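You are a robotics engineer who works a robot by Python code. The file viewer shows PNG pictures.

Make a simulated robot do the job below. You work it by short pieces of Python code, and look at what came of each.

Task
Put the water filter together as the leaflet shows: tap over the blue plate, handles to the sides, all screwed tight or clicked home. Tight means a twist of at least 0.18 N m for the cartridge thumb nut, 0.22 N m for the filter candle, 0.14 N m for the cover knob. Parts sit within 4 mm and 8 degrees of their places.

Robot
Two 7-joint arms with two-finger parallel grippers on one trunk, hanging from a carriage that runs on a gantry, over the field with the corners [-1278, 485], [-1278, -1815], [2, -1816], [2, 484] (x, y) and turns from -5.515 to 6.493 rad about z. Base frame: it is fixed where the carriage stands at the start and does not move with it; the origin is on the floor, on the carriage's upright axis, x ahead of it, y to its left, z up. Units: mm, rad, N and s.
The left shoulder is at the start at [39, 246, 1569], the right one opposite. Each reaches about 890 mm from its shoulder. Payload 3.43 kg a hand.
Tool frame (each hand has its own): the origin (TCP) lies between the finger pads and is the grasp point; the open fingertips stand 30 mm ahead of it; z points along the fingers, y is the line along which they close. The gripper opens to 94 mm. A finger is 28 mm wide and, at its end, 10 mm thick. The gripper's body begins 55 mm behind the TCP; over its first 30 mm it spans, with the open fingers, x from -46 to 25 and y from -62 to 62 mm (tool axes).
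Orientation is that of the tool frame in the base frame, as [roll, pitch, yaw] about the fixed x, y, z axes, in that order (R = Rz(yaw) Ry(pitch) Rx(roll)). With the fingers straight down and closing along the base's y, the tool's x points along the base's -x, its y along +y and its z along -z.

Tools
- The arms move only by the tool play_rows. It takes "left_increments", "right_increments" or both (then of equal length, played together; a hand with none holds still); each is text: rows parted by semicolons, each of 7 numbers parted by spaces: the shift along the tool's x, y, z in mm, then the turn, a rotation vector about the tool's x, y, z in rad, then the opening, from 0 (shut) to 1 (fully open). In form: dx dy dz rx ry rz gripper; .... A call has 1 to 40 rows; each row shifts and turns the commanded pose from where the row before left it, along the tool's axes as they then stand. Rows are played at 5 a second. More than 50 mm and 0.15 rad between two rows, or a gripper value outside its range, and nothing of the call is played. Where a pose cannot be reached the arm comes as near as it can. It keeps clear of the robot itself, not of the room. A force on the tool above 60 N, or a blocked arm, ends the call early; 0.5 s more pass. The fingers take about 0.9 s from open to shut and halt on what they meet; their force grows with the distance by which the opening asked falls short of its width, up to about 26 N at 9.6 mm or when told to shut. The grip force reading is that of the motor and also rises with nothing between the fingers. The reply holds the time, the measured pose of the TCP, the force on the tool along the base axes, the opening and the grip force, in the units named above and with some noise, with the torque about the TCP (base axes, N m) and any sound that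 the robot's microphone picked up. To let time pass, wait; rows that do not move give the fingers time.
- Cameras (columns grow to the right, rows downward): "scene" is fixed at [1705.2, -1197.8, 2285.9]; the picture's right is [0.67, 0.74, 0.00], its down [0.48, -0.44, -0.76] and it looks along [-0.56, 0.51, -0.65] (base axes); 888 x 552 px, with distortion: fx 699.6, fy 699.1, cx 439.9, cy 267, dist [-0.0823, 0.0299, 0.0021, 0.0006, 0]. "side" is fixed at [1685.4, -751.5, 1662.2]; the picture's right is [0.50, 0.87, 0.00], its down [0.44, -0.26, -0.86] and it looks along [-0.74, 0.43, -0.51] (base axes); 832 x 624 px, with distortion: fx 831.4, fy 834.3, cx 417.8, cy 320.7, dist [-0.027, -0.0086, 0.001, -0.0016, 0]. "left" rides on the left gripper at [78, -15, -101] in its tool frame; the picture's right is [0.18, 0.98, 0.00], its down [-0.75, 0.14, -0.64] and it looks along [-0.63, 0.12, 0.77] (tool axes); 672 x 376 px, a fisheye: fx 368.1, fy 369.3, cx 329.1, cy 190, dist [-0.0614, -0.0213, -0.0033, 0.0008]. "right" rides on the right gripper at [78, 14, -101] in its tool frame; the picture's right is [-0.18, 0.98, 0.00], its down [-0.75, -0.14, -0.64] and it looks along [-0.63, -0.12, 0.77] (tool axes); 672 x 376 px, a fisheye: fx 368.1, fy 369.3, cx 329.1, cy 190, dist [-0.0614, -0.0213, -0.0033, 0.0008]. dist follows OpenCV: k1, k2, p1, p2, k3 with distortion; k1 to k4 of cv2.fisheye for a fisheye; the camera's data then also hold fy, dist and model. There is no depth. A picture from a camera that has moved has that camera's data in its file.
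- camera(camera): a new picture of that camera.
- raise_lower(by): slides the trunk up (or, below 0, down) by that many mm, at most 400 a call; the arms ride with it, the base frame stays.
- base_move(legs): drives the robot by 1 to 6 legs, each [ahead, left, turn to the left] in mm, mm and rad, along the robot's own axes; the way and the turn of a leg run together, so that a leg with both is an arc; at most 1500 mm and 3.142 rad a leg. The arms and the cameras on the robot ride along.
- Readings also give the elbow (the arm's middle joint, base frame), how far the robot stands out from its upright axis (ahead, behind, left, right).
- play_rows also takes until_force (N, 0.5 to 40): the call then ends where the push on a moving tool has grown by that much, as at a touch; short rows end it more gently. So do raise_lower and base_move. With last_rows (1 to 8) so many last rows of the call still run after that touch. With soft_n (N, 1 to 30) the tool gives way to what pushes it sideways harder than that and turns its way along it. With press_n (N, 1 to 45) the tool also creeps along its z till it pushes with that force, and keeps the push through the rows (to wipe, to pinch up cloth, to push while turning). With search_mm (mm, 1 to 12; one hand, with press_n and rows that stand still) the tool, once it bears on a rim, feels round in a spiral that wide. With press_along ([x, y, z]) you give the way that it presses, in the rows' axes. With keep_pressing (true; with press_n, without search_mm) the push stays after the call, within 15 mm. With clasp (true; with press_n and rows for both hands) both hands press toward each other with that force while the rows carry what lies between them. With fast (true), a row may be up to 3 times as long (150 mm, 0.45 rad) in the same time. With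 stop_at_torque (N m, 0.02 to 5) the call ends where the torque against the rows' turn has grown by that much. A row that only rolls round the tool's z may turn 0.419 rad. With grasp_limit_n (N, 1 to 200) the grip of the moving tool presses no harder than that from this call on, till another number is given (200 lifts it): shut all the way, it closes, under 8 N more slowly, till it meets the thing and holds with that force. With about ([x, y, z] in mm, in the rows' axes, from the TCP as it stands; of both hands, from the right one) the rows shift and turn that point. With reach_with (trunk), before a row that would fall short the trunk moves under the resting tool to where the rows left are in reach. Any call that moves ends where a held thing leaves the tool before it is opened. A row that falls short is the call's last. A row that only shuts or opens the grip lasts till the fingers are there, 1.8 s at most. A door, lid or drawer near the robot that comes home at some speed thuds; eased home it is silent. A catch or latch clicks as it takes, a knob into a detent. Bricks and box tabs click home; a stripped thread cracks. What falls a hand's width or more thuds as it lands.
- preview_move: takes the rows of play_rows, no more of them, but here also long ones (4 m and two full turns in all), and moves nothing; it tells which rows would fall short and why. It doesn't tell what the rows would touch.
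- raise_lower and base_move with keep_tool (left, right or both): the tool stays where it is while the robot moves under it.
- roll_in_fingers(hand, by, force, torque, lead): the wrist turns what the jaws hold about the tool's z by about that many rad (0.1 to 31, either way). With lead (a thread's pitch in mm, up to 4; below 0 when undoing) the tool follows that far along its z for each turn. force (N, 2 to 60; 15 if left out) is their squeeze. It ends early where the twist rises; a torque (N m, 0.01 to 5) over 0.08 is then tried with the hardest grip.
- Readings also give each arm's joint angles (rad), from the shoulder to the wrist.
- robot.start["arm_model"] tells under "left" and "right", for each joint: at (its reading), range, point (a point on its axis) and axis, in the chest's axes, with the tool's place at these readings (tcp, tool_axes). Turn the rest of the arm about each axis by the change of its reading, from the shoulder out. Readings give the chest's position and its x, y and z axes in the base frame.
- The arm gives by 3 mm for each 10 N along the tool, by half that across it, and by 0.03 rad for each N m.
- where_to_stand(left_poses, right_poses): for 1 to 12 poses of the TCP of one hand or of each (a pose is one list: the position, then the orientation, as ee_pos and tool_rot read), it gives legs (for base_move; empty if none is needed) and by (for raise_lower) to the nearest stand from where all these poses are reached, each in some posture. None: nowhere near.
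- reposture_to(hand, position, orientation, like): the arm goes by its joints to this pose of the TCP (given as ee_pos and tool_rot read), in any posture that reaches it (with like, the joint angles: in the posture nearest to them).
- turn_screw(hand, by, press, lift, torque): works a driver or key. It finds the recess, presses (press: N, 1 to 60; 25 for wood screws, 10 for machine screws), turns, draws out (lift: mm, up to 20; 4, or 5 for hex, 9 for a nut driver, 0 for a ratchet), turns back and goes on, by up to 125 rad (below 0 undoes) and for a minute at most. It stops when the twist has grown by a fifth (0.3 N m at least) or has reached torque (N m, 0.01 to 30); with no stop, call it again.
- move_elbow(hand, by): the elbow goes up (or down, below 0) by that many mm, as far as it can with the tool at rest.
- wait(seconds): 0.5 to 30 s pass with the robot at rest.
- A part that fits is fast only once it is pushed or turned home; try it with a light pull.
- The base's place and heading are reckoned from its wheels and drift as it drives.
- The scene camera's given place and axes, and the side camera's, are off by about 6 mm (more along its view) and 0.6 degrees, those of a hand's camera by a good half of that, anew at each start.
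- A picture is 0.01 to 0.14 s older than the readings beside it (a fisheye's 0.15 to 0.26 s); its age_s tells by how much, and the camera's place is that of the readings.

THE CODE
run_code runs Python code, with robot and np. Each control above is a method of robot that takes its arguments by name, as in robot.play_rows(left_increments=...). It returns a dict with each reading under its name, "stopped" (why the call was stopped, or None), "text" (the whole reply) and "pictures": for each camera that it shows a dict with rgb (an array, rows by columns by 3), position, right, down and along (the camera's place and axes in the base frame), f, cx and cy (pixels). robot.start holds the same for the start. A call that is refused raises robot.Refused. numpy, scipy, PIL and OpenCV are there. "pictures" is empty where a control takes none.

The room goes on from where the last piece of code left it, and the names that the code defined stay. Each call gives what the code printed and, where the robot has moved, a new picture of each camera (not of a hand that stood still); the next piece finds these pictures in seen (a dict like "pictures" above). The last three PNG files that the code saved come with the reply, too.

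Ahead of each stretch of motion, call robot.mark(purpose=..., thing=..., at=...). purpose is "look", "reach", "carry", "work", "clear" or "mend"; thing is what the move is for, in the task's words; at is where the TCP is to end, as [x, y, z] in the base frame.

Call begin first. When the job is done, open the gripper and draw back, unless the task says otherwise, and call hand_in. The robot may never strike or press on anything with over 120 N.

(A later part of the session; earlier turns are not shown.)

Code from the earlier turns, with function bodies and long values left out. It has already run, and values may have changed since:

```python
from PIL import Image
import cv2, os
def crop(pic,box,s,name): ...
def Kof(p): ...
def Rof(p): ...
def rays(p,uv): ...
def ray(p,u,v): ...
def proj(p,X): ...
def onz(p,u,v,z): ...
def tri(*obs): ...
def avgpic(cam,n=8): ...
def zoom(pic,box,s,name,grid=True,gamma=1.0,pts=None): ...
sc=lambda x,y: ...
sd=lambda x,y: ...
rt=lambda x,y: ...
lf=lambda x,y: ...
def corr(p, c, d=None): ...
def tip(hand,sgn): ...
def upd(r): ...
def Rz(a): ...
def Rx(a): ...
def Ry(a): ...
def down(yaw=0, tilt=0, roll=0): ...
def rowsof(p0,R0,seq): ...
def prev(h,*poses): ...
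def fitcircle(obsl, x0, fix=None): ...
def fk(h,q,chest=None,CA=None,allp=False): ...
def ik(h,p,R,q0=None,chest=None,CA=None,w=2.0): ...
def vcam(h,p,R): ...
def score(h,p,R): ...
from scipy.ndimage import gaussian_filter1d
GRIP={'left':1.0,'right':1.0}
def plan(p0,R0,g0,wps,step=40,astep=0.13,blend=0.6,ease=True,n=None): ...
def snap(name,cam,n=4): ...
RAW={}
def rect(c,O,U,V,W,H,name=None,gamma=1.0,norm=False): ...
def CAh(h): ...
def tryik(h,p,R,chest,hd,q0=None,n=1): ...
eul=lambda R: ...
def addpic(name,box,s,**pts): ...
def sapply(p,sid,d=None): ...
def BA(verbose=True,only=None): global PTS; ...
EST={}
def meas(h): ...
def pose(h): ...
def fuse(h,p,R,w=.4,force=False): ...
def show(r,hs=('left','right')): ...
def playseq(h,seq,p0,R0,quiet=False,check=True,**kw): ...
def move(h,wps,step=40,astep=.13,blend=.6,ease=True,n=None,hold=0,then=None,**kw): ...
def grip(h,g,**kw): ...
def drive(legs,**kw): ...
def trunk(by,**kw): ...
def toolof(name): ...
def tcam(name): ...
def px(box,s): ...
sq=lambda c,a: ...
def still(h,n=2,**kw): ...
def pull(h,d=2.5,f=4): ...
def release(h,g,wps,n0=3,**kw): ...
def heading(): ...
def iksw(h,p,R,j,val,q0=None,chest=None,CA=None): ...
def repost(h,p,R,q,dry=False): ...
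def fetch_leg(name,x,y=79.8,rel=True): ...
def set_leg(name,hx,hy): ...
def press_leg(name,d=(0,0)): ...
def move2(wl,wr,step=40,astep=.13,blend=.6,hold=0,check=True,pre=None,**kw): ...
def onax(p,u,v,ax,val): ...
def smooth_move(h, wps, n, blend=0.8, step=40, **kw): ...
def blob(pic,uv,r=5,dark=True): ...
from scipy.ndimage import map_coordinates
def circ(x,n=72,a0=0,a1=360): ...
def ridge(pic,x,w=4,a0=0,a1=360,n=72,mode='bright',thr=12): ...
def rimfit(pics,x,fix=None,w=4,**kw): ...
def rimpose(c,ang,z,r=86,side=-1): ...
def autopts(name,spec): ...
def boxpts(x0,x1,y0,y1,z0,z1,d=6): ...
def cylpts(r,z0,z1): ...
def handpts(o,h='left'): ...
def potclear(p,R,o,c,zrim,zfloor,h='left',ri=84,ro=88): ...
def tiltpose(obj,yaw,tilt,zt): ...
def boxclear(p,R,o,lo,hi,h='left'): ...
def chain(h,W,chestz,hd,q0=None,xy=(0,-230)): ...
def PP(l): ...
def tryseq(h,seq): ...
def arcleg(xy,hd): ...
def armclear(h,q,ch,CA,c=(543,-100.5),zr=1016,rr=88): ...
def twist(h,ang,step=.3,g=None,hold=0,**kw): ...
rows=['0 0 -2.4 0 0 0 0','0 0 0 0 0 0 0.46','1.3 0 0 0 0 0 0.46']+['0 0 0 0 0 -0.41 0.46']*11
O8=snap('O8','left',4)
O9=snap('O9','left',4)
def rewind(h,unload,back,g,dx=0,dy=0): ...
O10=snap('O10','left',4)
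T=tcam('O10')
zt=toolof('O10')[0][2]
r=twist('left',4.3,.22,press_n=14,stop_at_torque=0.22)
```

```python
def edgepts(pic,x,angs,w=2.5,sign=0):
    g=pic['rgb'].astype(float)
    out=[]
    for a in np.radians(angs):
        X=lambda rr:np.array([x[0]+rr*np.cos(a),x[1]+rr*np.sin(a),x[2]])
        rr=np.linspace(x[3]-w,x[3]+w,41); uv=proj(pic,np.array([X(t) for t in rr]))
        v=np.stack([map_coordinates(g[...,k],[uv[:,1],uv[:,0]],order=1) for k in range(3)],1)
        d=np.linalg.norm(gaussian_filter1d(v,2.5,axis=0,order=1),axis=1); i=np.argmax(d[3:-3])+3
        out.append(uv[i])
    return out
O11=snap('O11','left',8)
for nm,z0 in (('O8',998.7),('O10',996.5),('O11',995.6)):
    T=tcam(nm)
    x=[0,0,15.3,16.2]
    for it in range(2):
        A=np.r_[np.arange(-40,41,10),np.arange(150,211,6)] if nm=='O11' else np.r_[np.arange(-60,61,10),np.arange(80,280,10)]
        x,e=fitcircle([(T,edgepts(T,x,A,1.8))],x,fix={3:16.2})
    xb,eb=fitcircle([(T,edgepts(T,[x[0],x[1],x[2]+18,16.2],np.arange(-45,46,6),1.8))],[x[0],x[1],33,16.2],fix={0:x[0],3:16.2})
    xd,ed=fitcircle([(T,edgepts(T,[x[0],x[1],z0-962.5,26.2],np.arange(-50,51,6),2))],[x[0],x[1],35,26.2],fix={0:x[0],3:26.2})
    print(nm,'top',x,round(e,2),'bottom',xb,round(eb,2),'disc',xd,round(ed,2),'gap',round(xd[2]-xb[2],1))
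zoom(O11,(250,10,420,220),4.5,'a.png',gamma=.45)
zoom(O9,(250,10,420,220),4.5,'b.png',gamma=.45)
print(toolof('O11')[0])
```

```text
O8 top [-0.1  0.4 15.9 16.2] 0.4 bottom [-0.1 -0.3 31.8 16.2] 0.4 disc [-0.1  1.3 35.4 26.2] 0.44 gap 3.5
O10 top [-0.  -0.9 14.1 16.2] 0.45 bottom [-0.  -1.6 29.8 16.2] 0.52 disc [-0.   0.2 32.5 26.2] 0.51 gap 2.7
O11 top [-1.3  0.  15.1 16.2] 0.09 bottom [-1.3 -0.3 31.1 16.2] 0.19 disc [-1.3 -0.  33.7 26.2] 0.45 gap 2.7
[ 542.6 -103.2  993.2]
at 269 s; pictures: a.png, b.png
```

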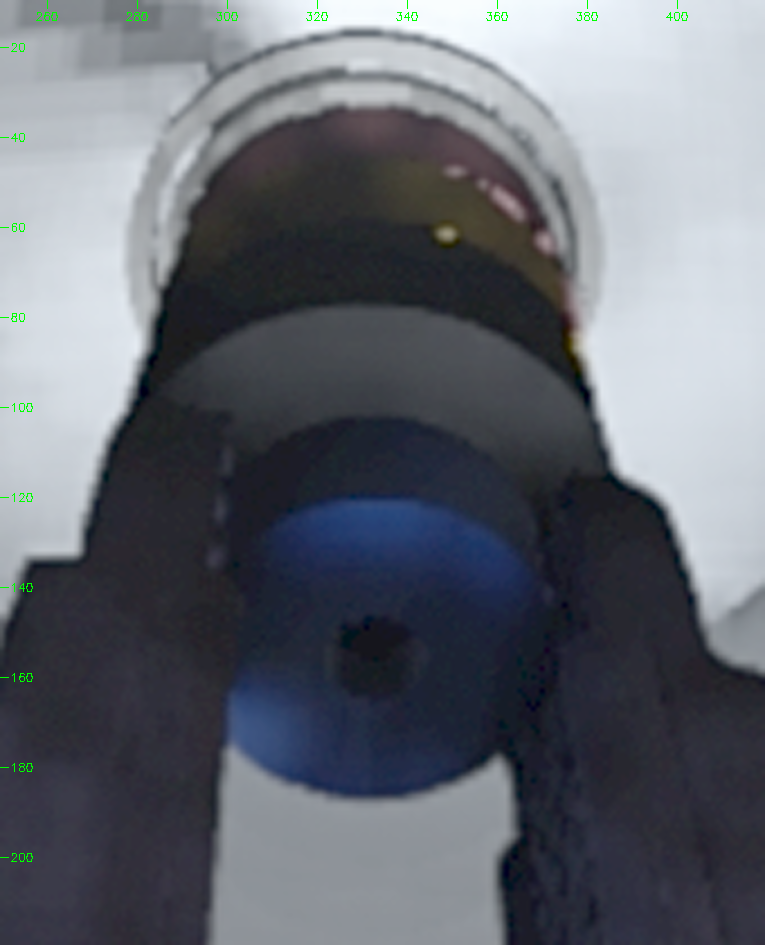

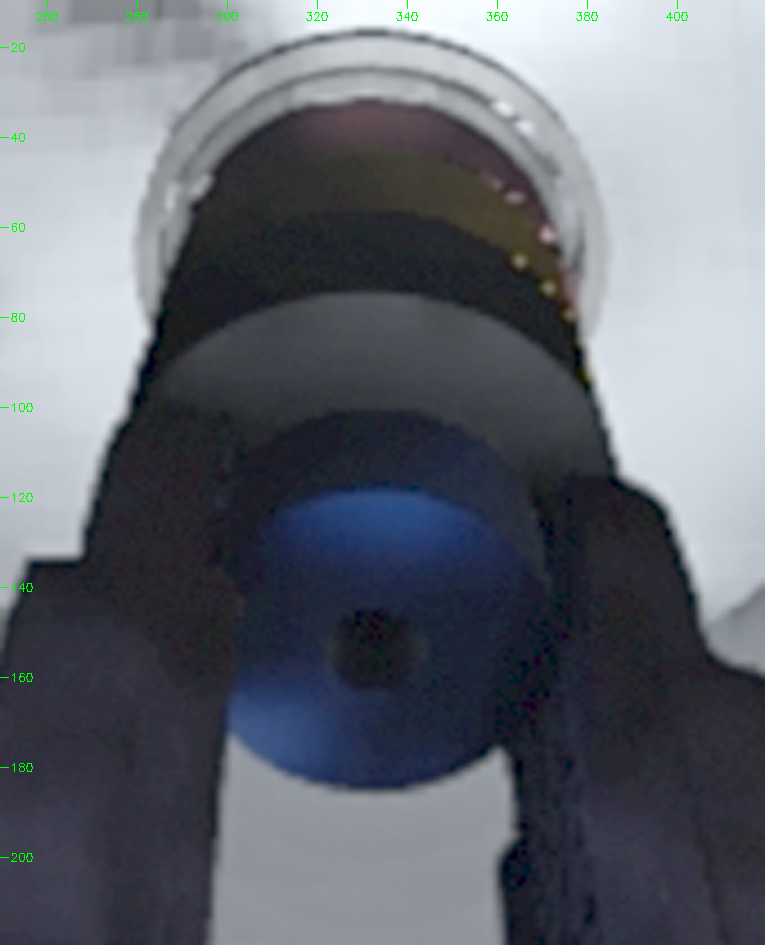

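```python
r=rewind('left',4.2+2.0,5.3,.46,dx=-1.0)
grip('left',0.0,quiet=True)
r=twist('left',5.3,.35,press_n=8,stop_at_torque=0.12)
O12=snap('O12','left',6); print(toolof('O12')[0])
def gap(nm,z0,shut=True):
    T=tcam(nm); x=[0,0,15.3,16.2]
    for it in range(2):
        A=np.r_[np.arange(-40,41,10),np.arange(150,211,6)] if shut else np.r_[np.arange(-60,61,10),np.arange(80,280,10)]
        x,e=fitcircle([(T,edgepts(T,x,A,1.8))],x,fix={3:16.2})
    xb,eb=fitcircle([(T,edgepts(T,[x[0],x[1],x[2]+16,16.2],np.arange(-45,46,6),1.5))],[x[0],x[1],33,16.2],fix={0:x[0],3:16.2})
    xd,ed=fitcircle([(T,edgepts(T,[x[0],x[1],z0-962.5,26.2],np.arange(-50,51,6),2))],[x[0],x[1],35,26.2],fix={0:x[0],3:26.2})
    print(nm,'top',x,round(e,2),'bottom',xb,round(eb,2),'disc',xd,round(ed,2),'gap',round(xd[2]-xb[2],1))
gap('O9',996.7);gap('O12',r['left_ee_pos'][2])
zoom(O12,(250,10,420,220),4.5,'a.png',gamma=.45)
```

```text
t 273.1 stopped: None
  left [540.3, -102.9, 997.4] ytr [-108.8    0.3   -0. ] F [-0.4, -0.2, -0.5] T [0.0, 0.01, 0.02] open 42.7 grip 0.0 q [1.06, -0.02, 2.27, 1.49, 0.83, -0.46, 2.49]
t 278.0 stopped: None
  left [540.5, -103.5, 995.1] ytr [-22.3   0.1  -0. ] F [0.8, 2.5, 7.3] T [0.07, 0.07, 0.04] open 30.7 grip 25.8 q [0.32, -0.26, 1.18, 1.44, 1.04, -1.11, -1.4]
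  > left hand out of reach, approached as far as the arm can: row 15 (row 15: the arm would meet the robot's body; short by 0.0 mm and 0.192 rad)
  allow [0.0, -5.411]
[ 541.9 -102.3  994.6]
O9 top [-0.3  0.4 15.1 16.2] 0.36 bottom [-0.3  0.  30.8 16.2] 0.14 disc [-0.3 -0.2 34.3 26.2] 0.47 gap 3.5
O12 top [-0.   0.  15.4 16.2] 0.14 bottom [-0.  -0.3 30.  16.2] 0.38 disc [-0.   0.4 34.1 26.2] 0.56 gap 4.1
at 278 s; pictures: scene, left, side, a.png
```

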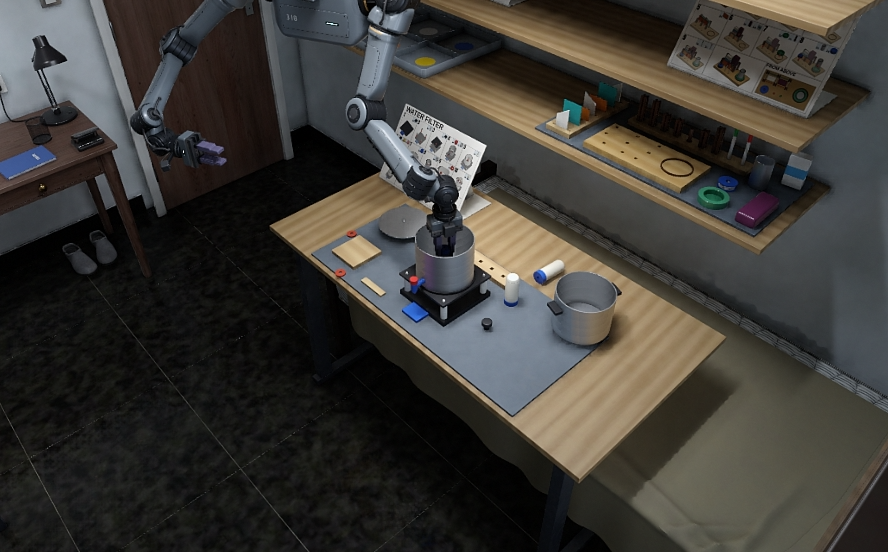

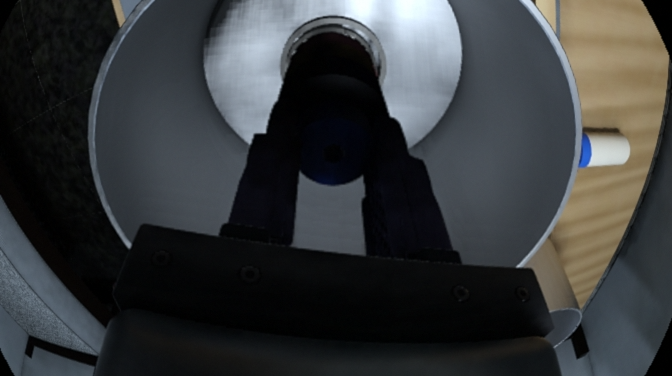

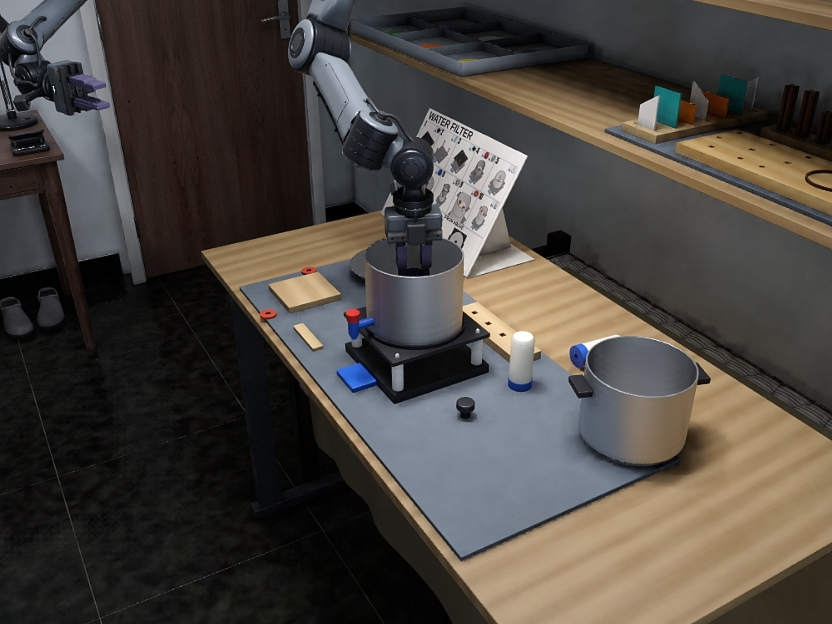

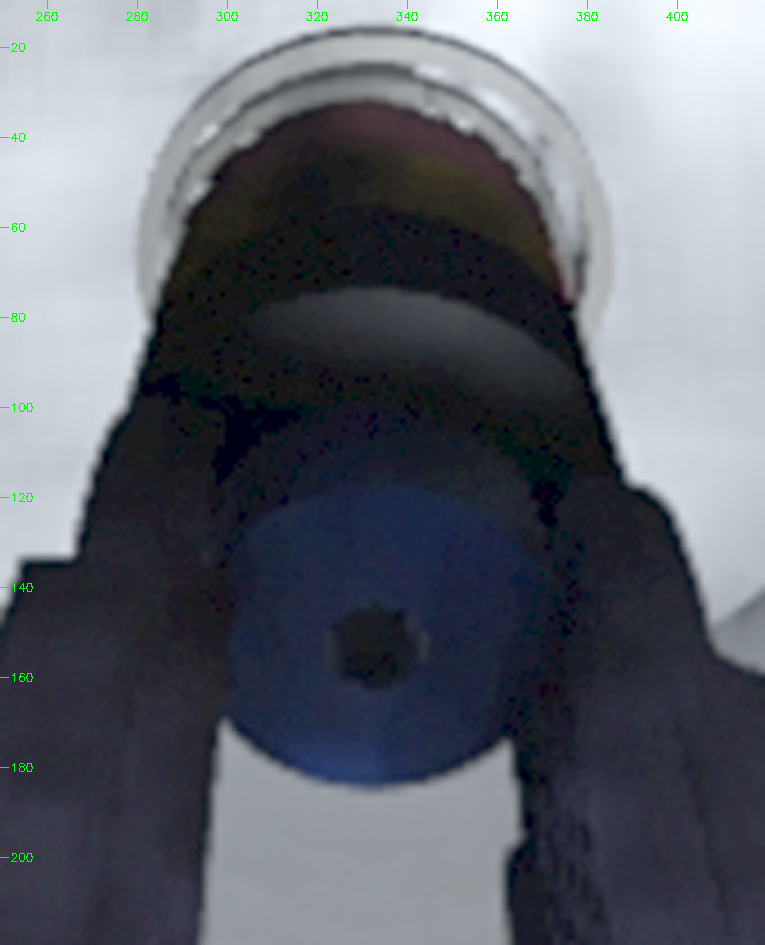

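```python
def nutz(nm,shut):
    T=tcam(nm); tp,Rt=toolof(nm); zt=tp[2]
    x=rimfit([T],[0,0,zt-1016,86],fix={3:86},w=7,mode='bright')
    z=lambda Z:x[2]+1016-Z
    xp=[0,0,z(888),26.2]
    for it in range(2): xp,ep=fitcircle([(T,edgepts(T,xp,np.arange(-55,56,5),1.6))],xp,fix={2:z(888),3:26.2})
    xr=[x[0],x[1],z(882),33.5]
    xd=[0,0,z(962.5),26.2]
    for it in range(2): xd,ed=fitcircle([(T,edgepts(T,xd,np.arange(-45,46,5),2.2))],xd,fix={2:z(962.5),3:26.2})
    xn=[0,0,15.3,16.2]
    for it in range(2):
        A=np.r_[np.arange(150,211,5)] if shut else np.r_[np.arange(135,226,5)]
        xn,e=fitcircle([(T,edgepts(T,xn,A,2.0))],xn,fix={3:16.2,2:15.3})
    uv=proj(T,np.array([[xn[0]-16.2,xn[1],15.3]]))[0]
    zz=[1016+x[2]-onax(T,*uv,0,xx-16.2)[2] for xx in (xp[0],xd[0])]
    print('   ',nm,'zt',round(zt,1),round(1016+x[2],1),'pink',xp[:2],round(ep,2),'black',xd[:2],round(ed,2),'nut@15.3',xn[:2],'nut top z',np.round(zz,1))
for nm,s in (('O7',1),('O8',0),('O9',1),('O10',0),('O11',1),('O12',1)): nutz(nm,s)
im=np.hstack([cv2.resize((255*(RAW[n]['rgb'][135:175,313:353]/255.)**.4).astype(np.uint8),None,fx=6,fy=6,interpolation=cv2.INTER_CUBIC) for n in ('O7','O8','O9','O10','O11','O12')])
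Image.fromarray(im).save('a.png')
```

```text
rim [  0.7  -1.7 -16.7  86. ] n [20] med 0.25
    O7 zt 998.7 999.3 pink [ 0.6 -0.4] 0.25 black [1.9 1. ] 0.55 nut@15.3 [ 1.7 -0.2] nut top z [982.6 984.3]
rim [  2.5   0.  -16.9  86. ] n [31] med 0.27
    O8 zt 998.6 999.1 pink [-0.1 -0.4] 0.08 black [-0.5  1.7] 0.56 nut@15.3 [0.5 0.2] nut top z [983.  982.6]
rim [  0.5   1.2 -18.5  86. ] n [26] med 0.29
    O9 zt 996.3 997.5 pink [-1.2  0.2] 0.29 black [-0.5  0. ] 0.47 nut@15.3 [-0.4 -0. ] nut top z [981.3 982. ]
rim [  2.4  -0.9 -19.5  86. ] n [30] med 0.26
    O10 zt 995.6 996.5 pink [ 0.1 -1.5] 0.12 black [-0.5  0.6] 0.64 nut@15.3 [-0.9 -0.9] nut top z [982.5 981.7]
rim [  0.6   0.2 -20.   86. ] n [26] med 0.54
    O11 zt 993.2 996.0 pink [ 0.3 -0.3] 1.02 black [-1.1  0.3] 0.66 nut@15.3 [-1.4 -0.1] nut top z [982.8 981.1]
rim [  1.1   1.5 -20.3  86. ] n [27] med 0.58
    O12 zt 994.6 995.7 pink [-1.3  0.5] 0.63 black [0.5 0.5] 0.7 nut@15.3 [-0.  0.] nut top z [978.8 981. ]
at 278 s; pictures: a.png
```

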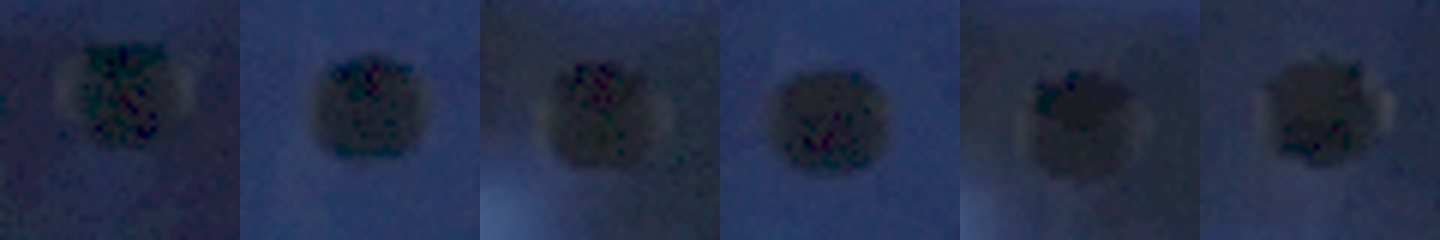

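```python
r=upd(robot.play_rows(left_increments='0 0 -2.3 0 0 0 0; 0 0 -2.2 0 0 0 0;'+';'.join(['0 0 0 0 0 0 0']*4))); EST.pop('left',None); show(r,('left',))
O13=snap('O13','left',6); nutz('O13',1)
zoom(O13,(250,10,420,220),4.5,'a.png',gamma=.45)
```

```text
t 279.9 stopped: None
  left [540.8, -104.6, 995.6] ytr [-22.4  -0.1  -0. ] F [-0.2, 0.5, -1.2] T [0.05, -0.01, 0.02] open 30.7 grip 25.7 q [0.34, -0.26, 1.2, 1.44, 1.06, -1.1, -1.43]
  > left_mean force: [0.53, 0.61, 0.09]
  > right_mean force: [-0.24, -0.01, 0.18]
rim [ -0.1   1.7 -19.7  86. ] n [24] med 0.5
    O13 zt 996.5 996.3 pink [-0.6  1.6] 0.8 black [0.3 0.3] 0.64 nut@15.3 [-0.  0.] nut top z [980.3 981.4]
at 280 s; pictures: scene, side, a.png
```

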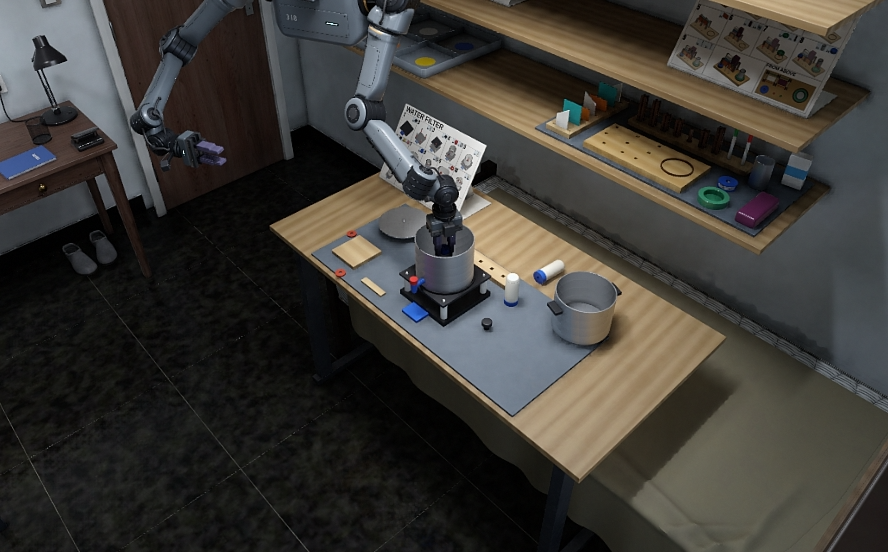

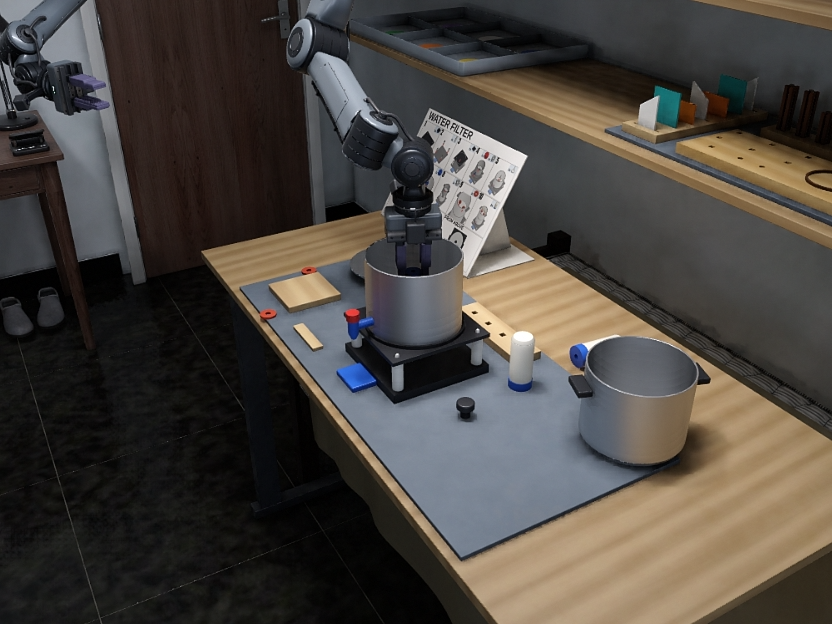

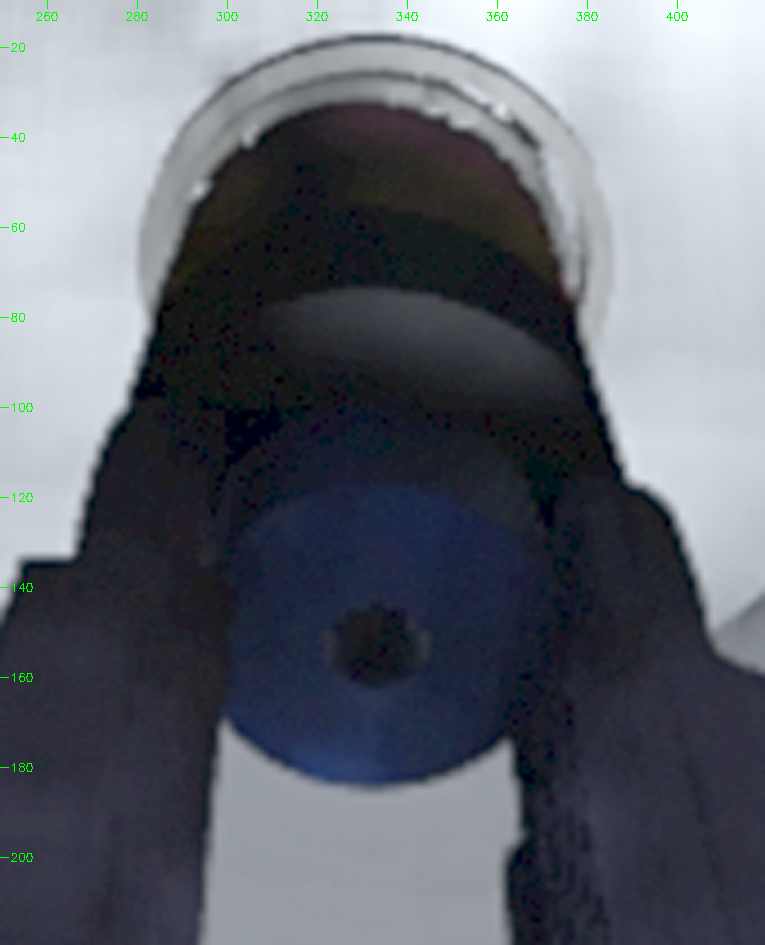

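```python
r=upd(robot.play_rows(left_increments='0 0 -2.5 0 0 0 0;'+';'.join(['0 0 0 0 0 0 0']*5))); EST.pop('left',None); show(r,('left',))
O14=snap('O14','left',6); nutz('O14',1)
zoom(O14,(250,10,420,220),4.5,'a.png',gamma=.45)
```

```text
t 281.1 stopped: None
  left [540.2, -104.4, 998.6] ytr [-22.4  -0.1  -0.1] F [-0.1, 0.2, -1.9] T [0.02, 0.03, -0.04] open 30.7 grip 25.6 q [0.34, -0.26, 1.19, 1.44, 1.07, -1.11, -1.44]
  > left_mean force: [0.17, 0.25, -2.38]
  > right_mean force: [-0.25, -0.13, -0.19]
rim [  0.6   1.7 -17.   86. ] n [28] med 0.27
    O14 zt 998.0 999.0 pink [-0.2  2.3] 0.67 black [-0.8  0.4] 0.66 nut@15.3 [-0.  0.] nut top z [983.4 982.7]
at 281 s; pictures: scene, side, a.png
```

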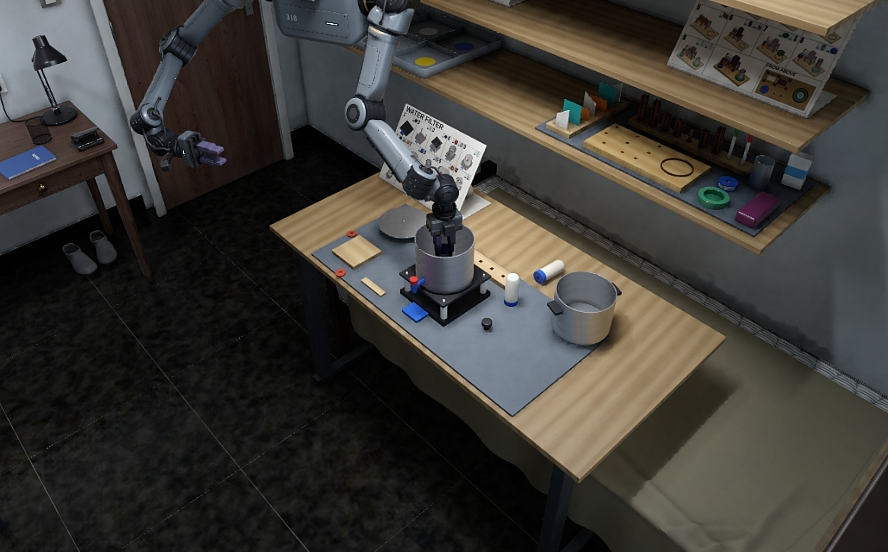

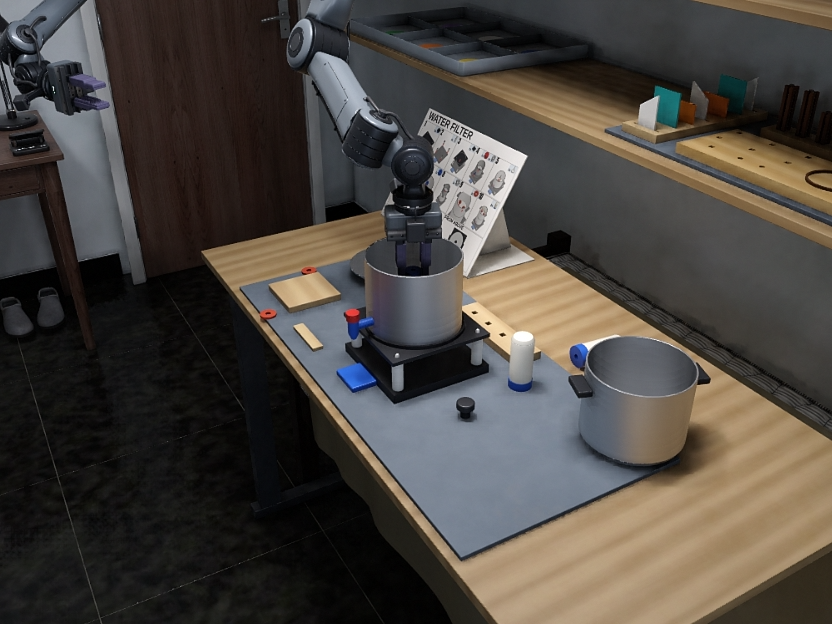

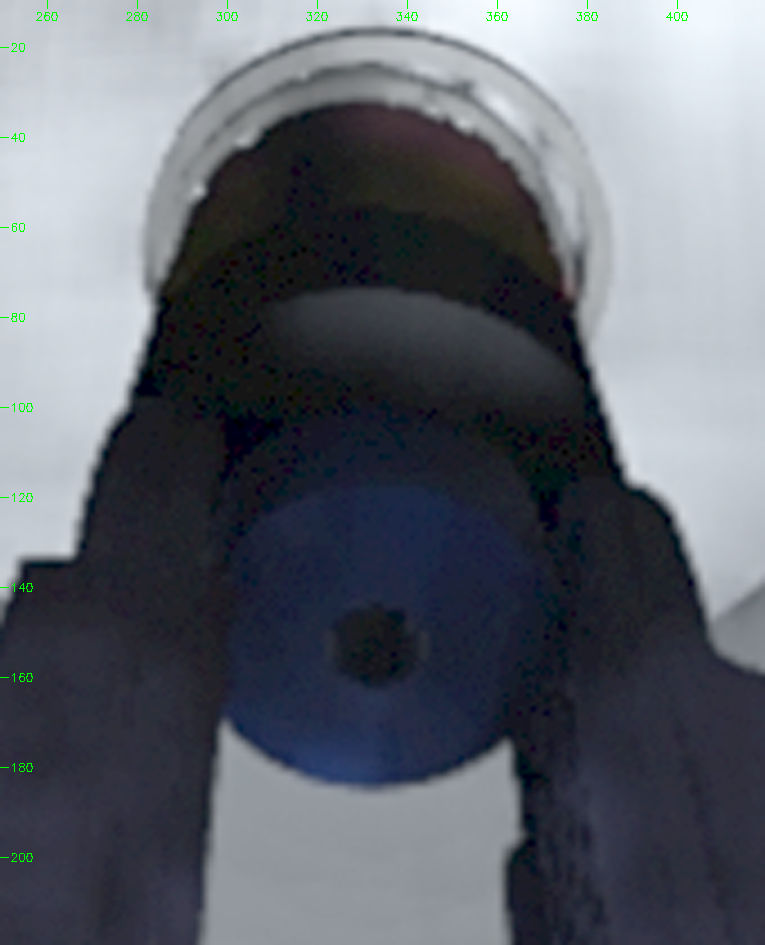

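```python
rows=['0 1.0 1.5 0 0 0 0','0 0 1.3 0 0 0 0','0 0 0 0 0 0 0.46']+['0 0 0 0 0 -0.4 0.46']*12
r=upd(robot.play_rows(left_increments='; '.join(rows))); GRIP['left']=.46; EST.pop('left',None); show(r,('left',))
O15=snap('O15','left',6); nutz('O15',0)
grip('left',0.0,quiet=True)
r=twist('left',4.7,.3,press_n=8,stop_at_torque=0.12)
O16=snap('O16','left',6); nutz('O16',1)
zoom(O15,(250,10,420,220),4.5,'a.png',gamma=.45)
zoom(O16,(250,10,420,220),4.5,'b.png',gamma=.45)
```

```text
t 284.8 stopped: None
  left [539.6, -101.3, 997.5] ytr [-106.9    0.1   -0.3] F [-0.7, 0.6, 0.7] T [0.03, -0.04, -0.04] open 42.6 grip 0.1 q [1.09, 0.0, 2.31, 1.49, 0.81, -0.43, 2.49]
rim [  1.2  -2.1 -18.5  86. ] n [30] med 0.32
    O15 zt 995.5 997.5 pink [-0.3  0.2] 0.54 black [-1.3 -0.3] 1.11 nut@15.3 [ 0.  -2.3] nut top z [981.8 980.6]
t 289.6 stopped: None
  left [541.3, -103.2, 995.4] ytr [-16.7   0.1  -0. ] F [-1.2, 1.9, 6.2] T [0.28, 0.01, 0.01] open 29.7 grip 25.9 q [0.24, -0.24, 1.08, 1.45, 1.0, -1.18, -1.17]
  allow [5.236, 0.0]
rim [  1.1  -0.7 -19.7  86. ] n [21] med 0.21
    O16 zt 995.6 996.3 pink [ 1.6 -1.3] 0.36 black [-0.3  1. ] 1.04 nut@15.3 [-0.9 -0.4] nut top z [984.1 981.8]
at 290 s; pictures: scene, left, side, a.png, b.png
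```

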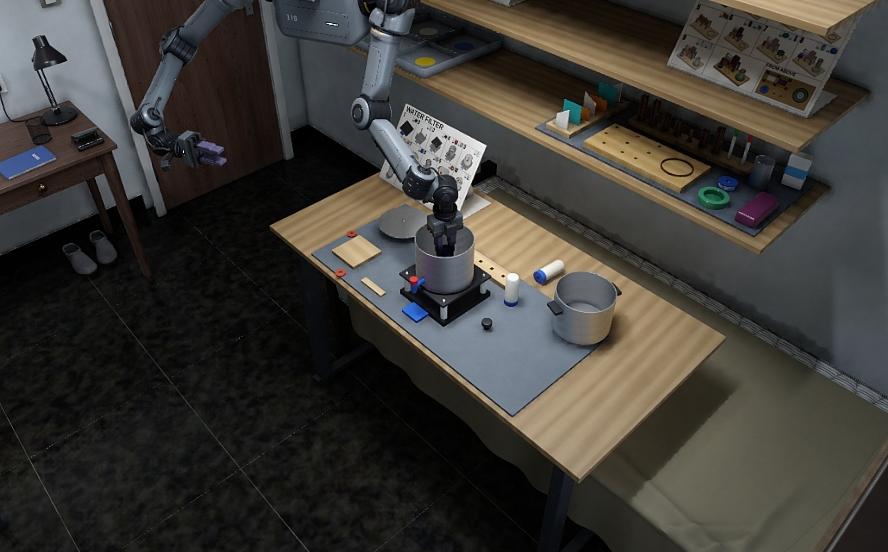

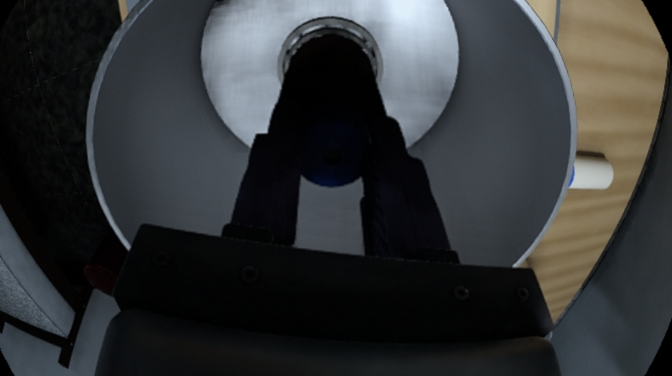

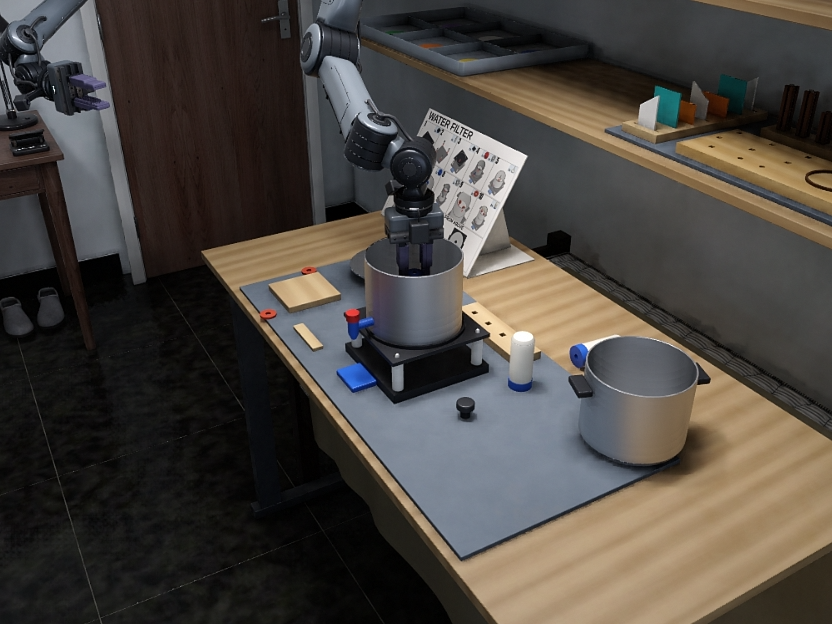

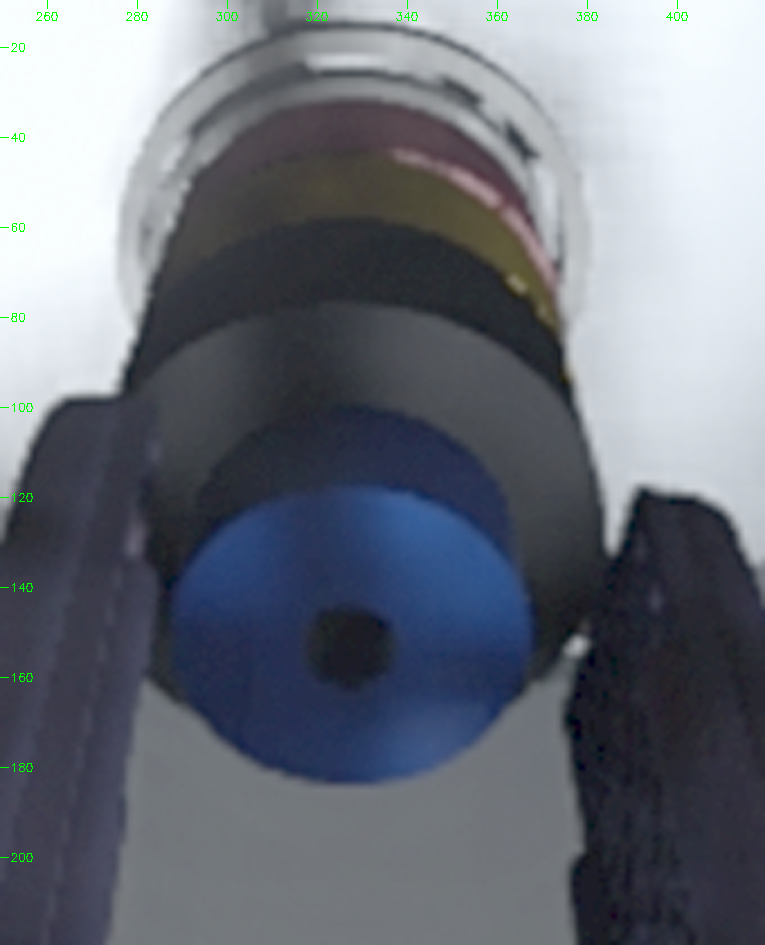

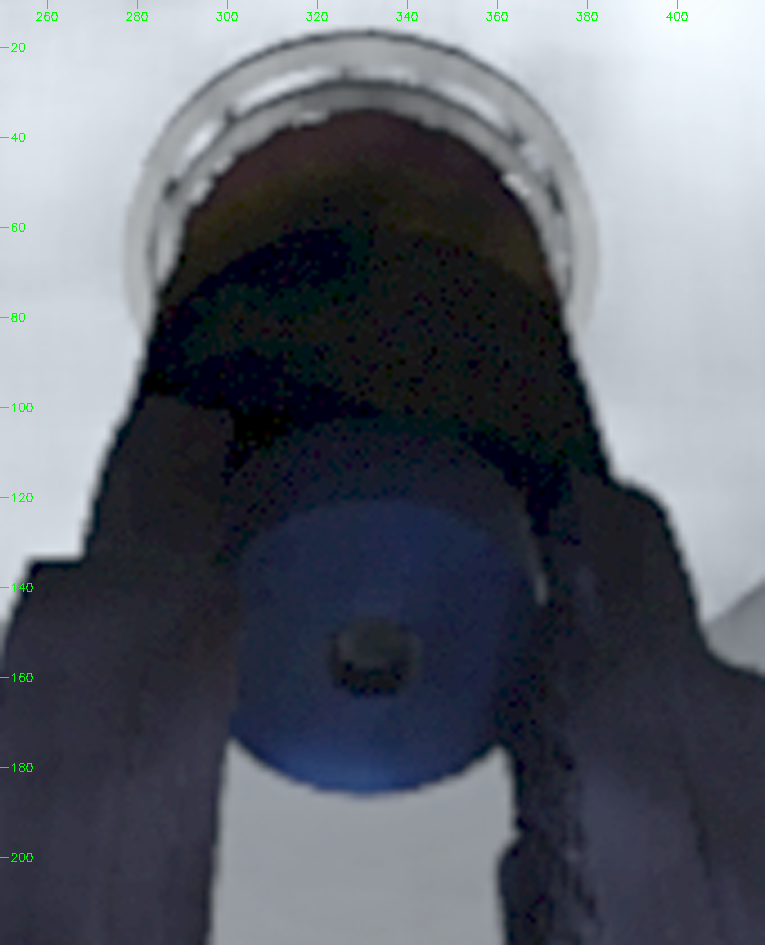

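```python
r=rewind('left',4.0,4.2,.46)
O17=snap('O17','left',6); nutz('O17',0)
grip('left',0.0,quiet=True)
r=twist('left',4.2,.28,press_n=10,stop_at_torque=0.12)
O18=snap('O18','left',6); nutz('O18',1)
zoom(O17,(250,10,420,220),4.5,'a.png',gamma=.45)
zoom(O18,(250,10,420,220),4.5,'b.png',gamma=.45)
```

```text
t 293.0 stopped: None
  left [540.7, -105.1, 997.4] ytr [-135.9    0.4   -0.3] F [-0.2, 0.4, -0.1] T [-0.02, 0.03, -0.01] open 43.8 grip 0.0 q [0.27, -0.24, 1.1, 1.44, 1.05, -1.17, 2.97]
rim [  1.1  -2.1 -17.8  86. ] n [29] med 0.03
    O17 zt 997.7 998.2 pink [-0.9  0.5] 0.76 black [-1.5  0.7] 1.0 nut@15.3 [ 1.6 -1.5] nut top z [979.7 979. ]
t 297.6 stopped: None
  left [541.6, -104.0, 995.9] ytr [-16.7  -0.   -0.3] F [-2.2, 0.3, 8.2] T [0.06, 0.05, 0.03] open 30.5 grip 25.3 q [-0.19, 0.01, 0.78, 1.51, -0.66, -1.33, 0.74]
  allow [5.411, -3.491]
rim [  0.9   0.2 -18.9  86. ] n [20] med 0.27
    O18 zt 995.7 997.1 pink [ 0.8 -1.8] 0.58 black [-0.7  0.3] 0.46 nut@15.3 [ 0.9 -0.7] nut top z [981.7 979.8]
at 298 s; pictures: scene, side, a.png, b.png
```

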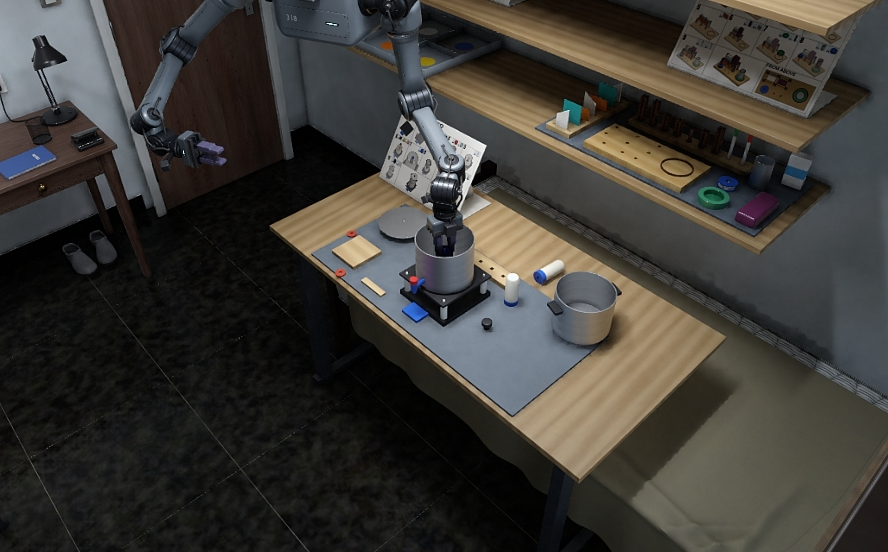

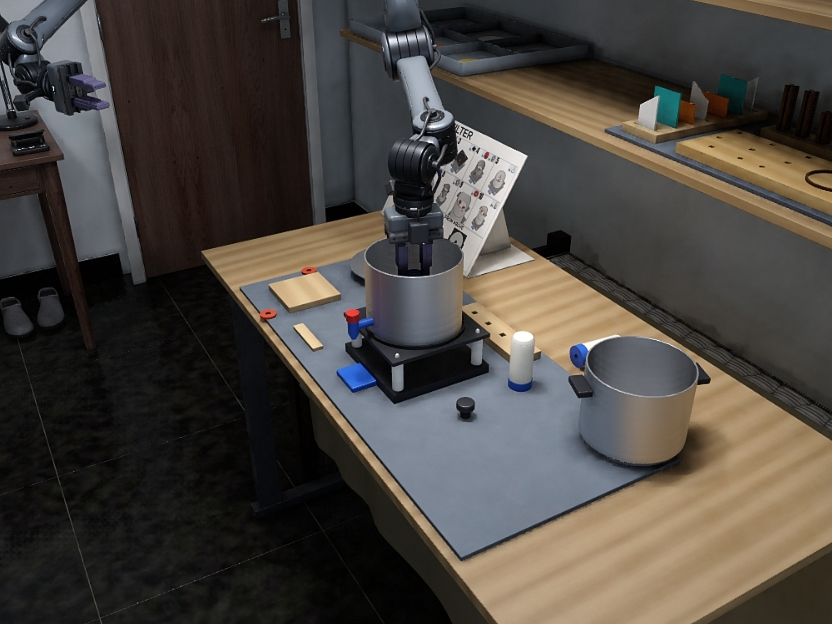

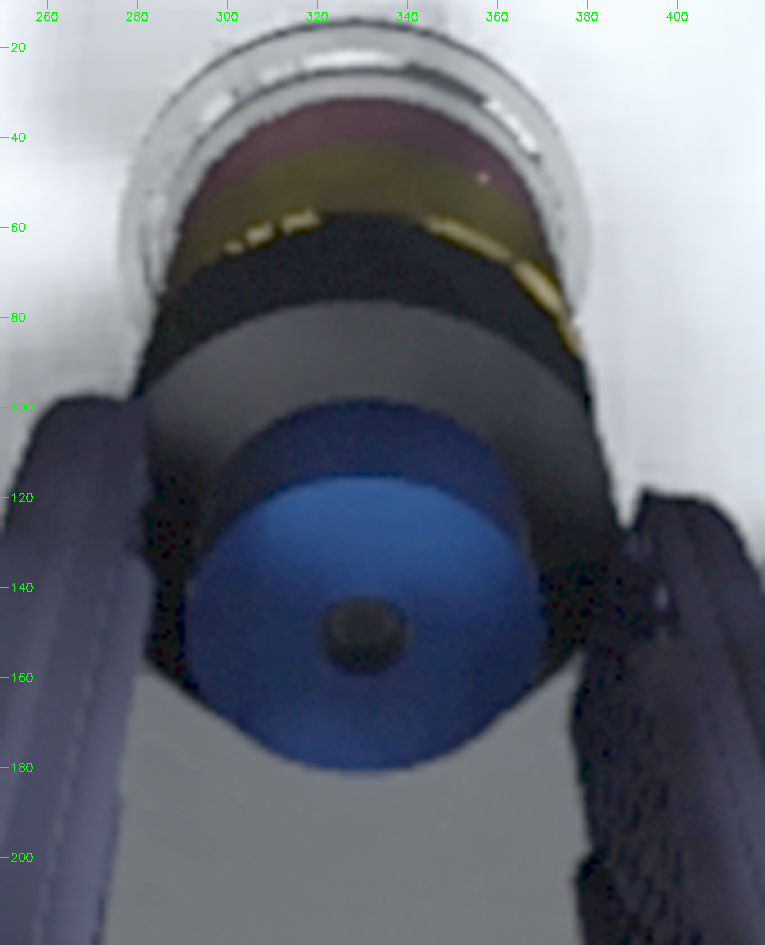

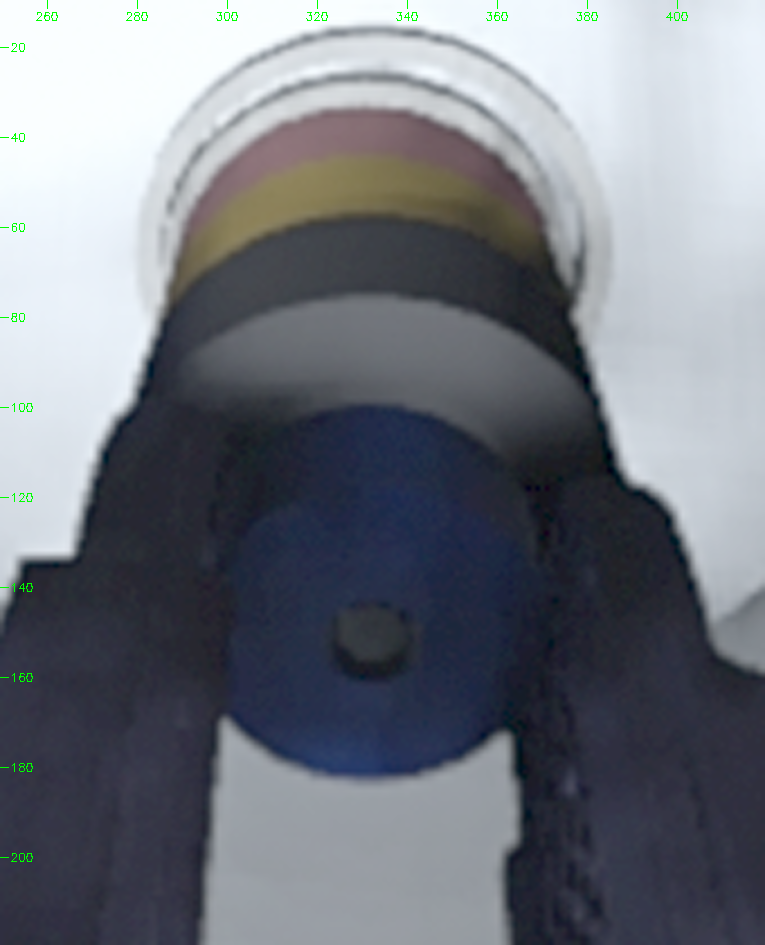

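```python
r=twist('left',3.0,.2,press_n=15,stop_at_torque=0.13)
O19=snap('O19','left',6); nutz('O19',1)
zoom(O19,(250,10,420,220),4.5,'b.png',gamma=.45)
```

```text
t 299.1 stopped: stopped in row 5 (left hand): the torque grew by the amount asked; the commanded pose is now the measured one
  left [541.3, -104.4, 995.4] ytr [-59.   -0.   -0.2] F [-0.8, 0.4, -0.2] T [-0.01, 0.03, -0.01] open 30.5 grip 26.0 q [-0.24, 0.16, 0.67, 1.46, -0.95, -1.23, 0.4]
  allow [4.712, -4.363]
rim [  1.9   0.6 -20.   86. ] n [27] med 0.05
    O19 zt 995.5 996.0 pink [-1.7  0. ] 0.26 black [ 0.4 -1.1] 1.18 nut@15.3 [ 0.6 -0.3] nut top z [977.8 980.4]
at 299 s; pictures: scene, left, side, b.png
```

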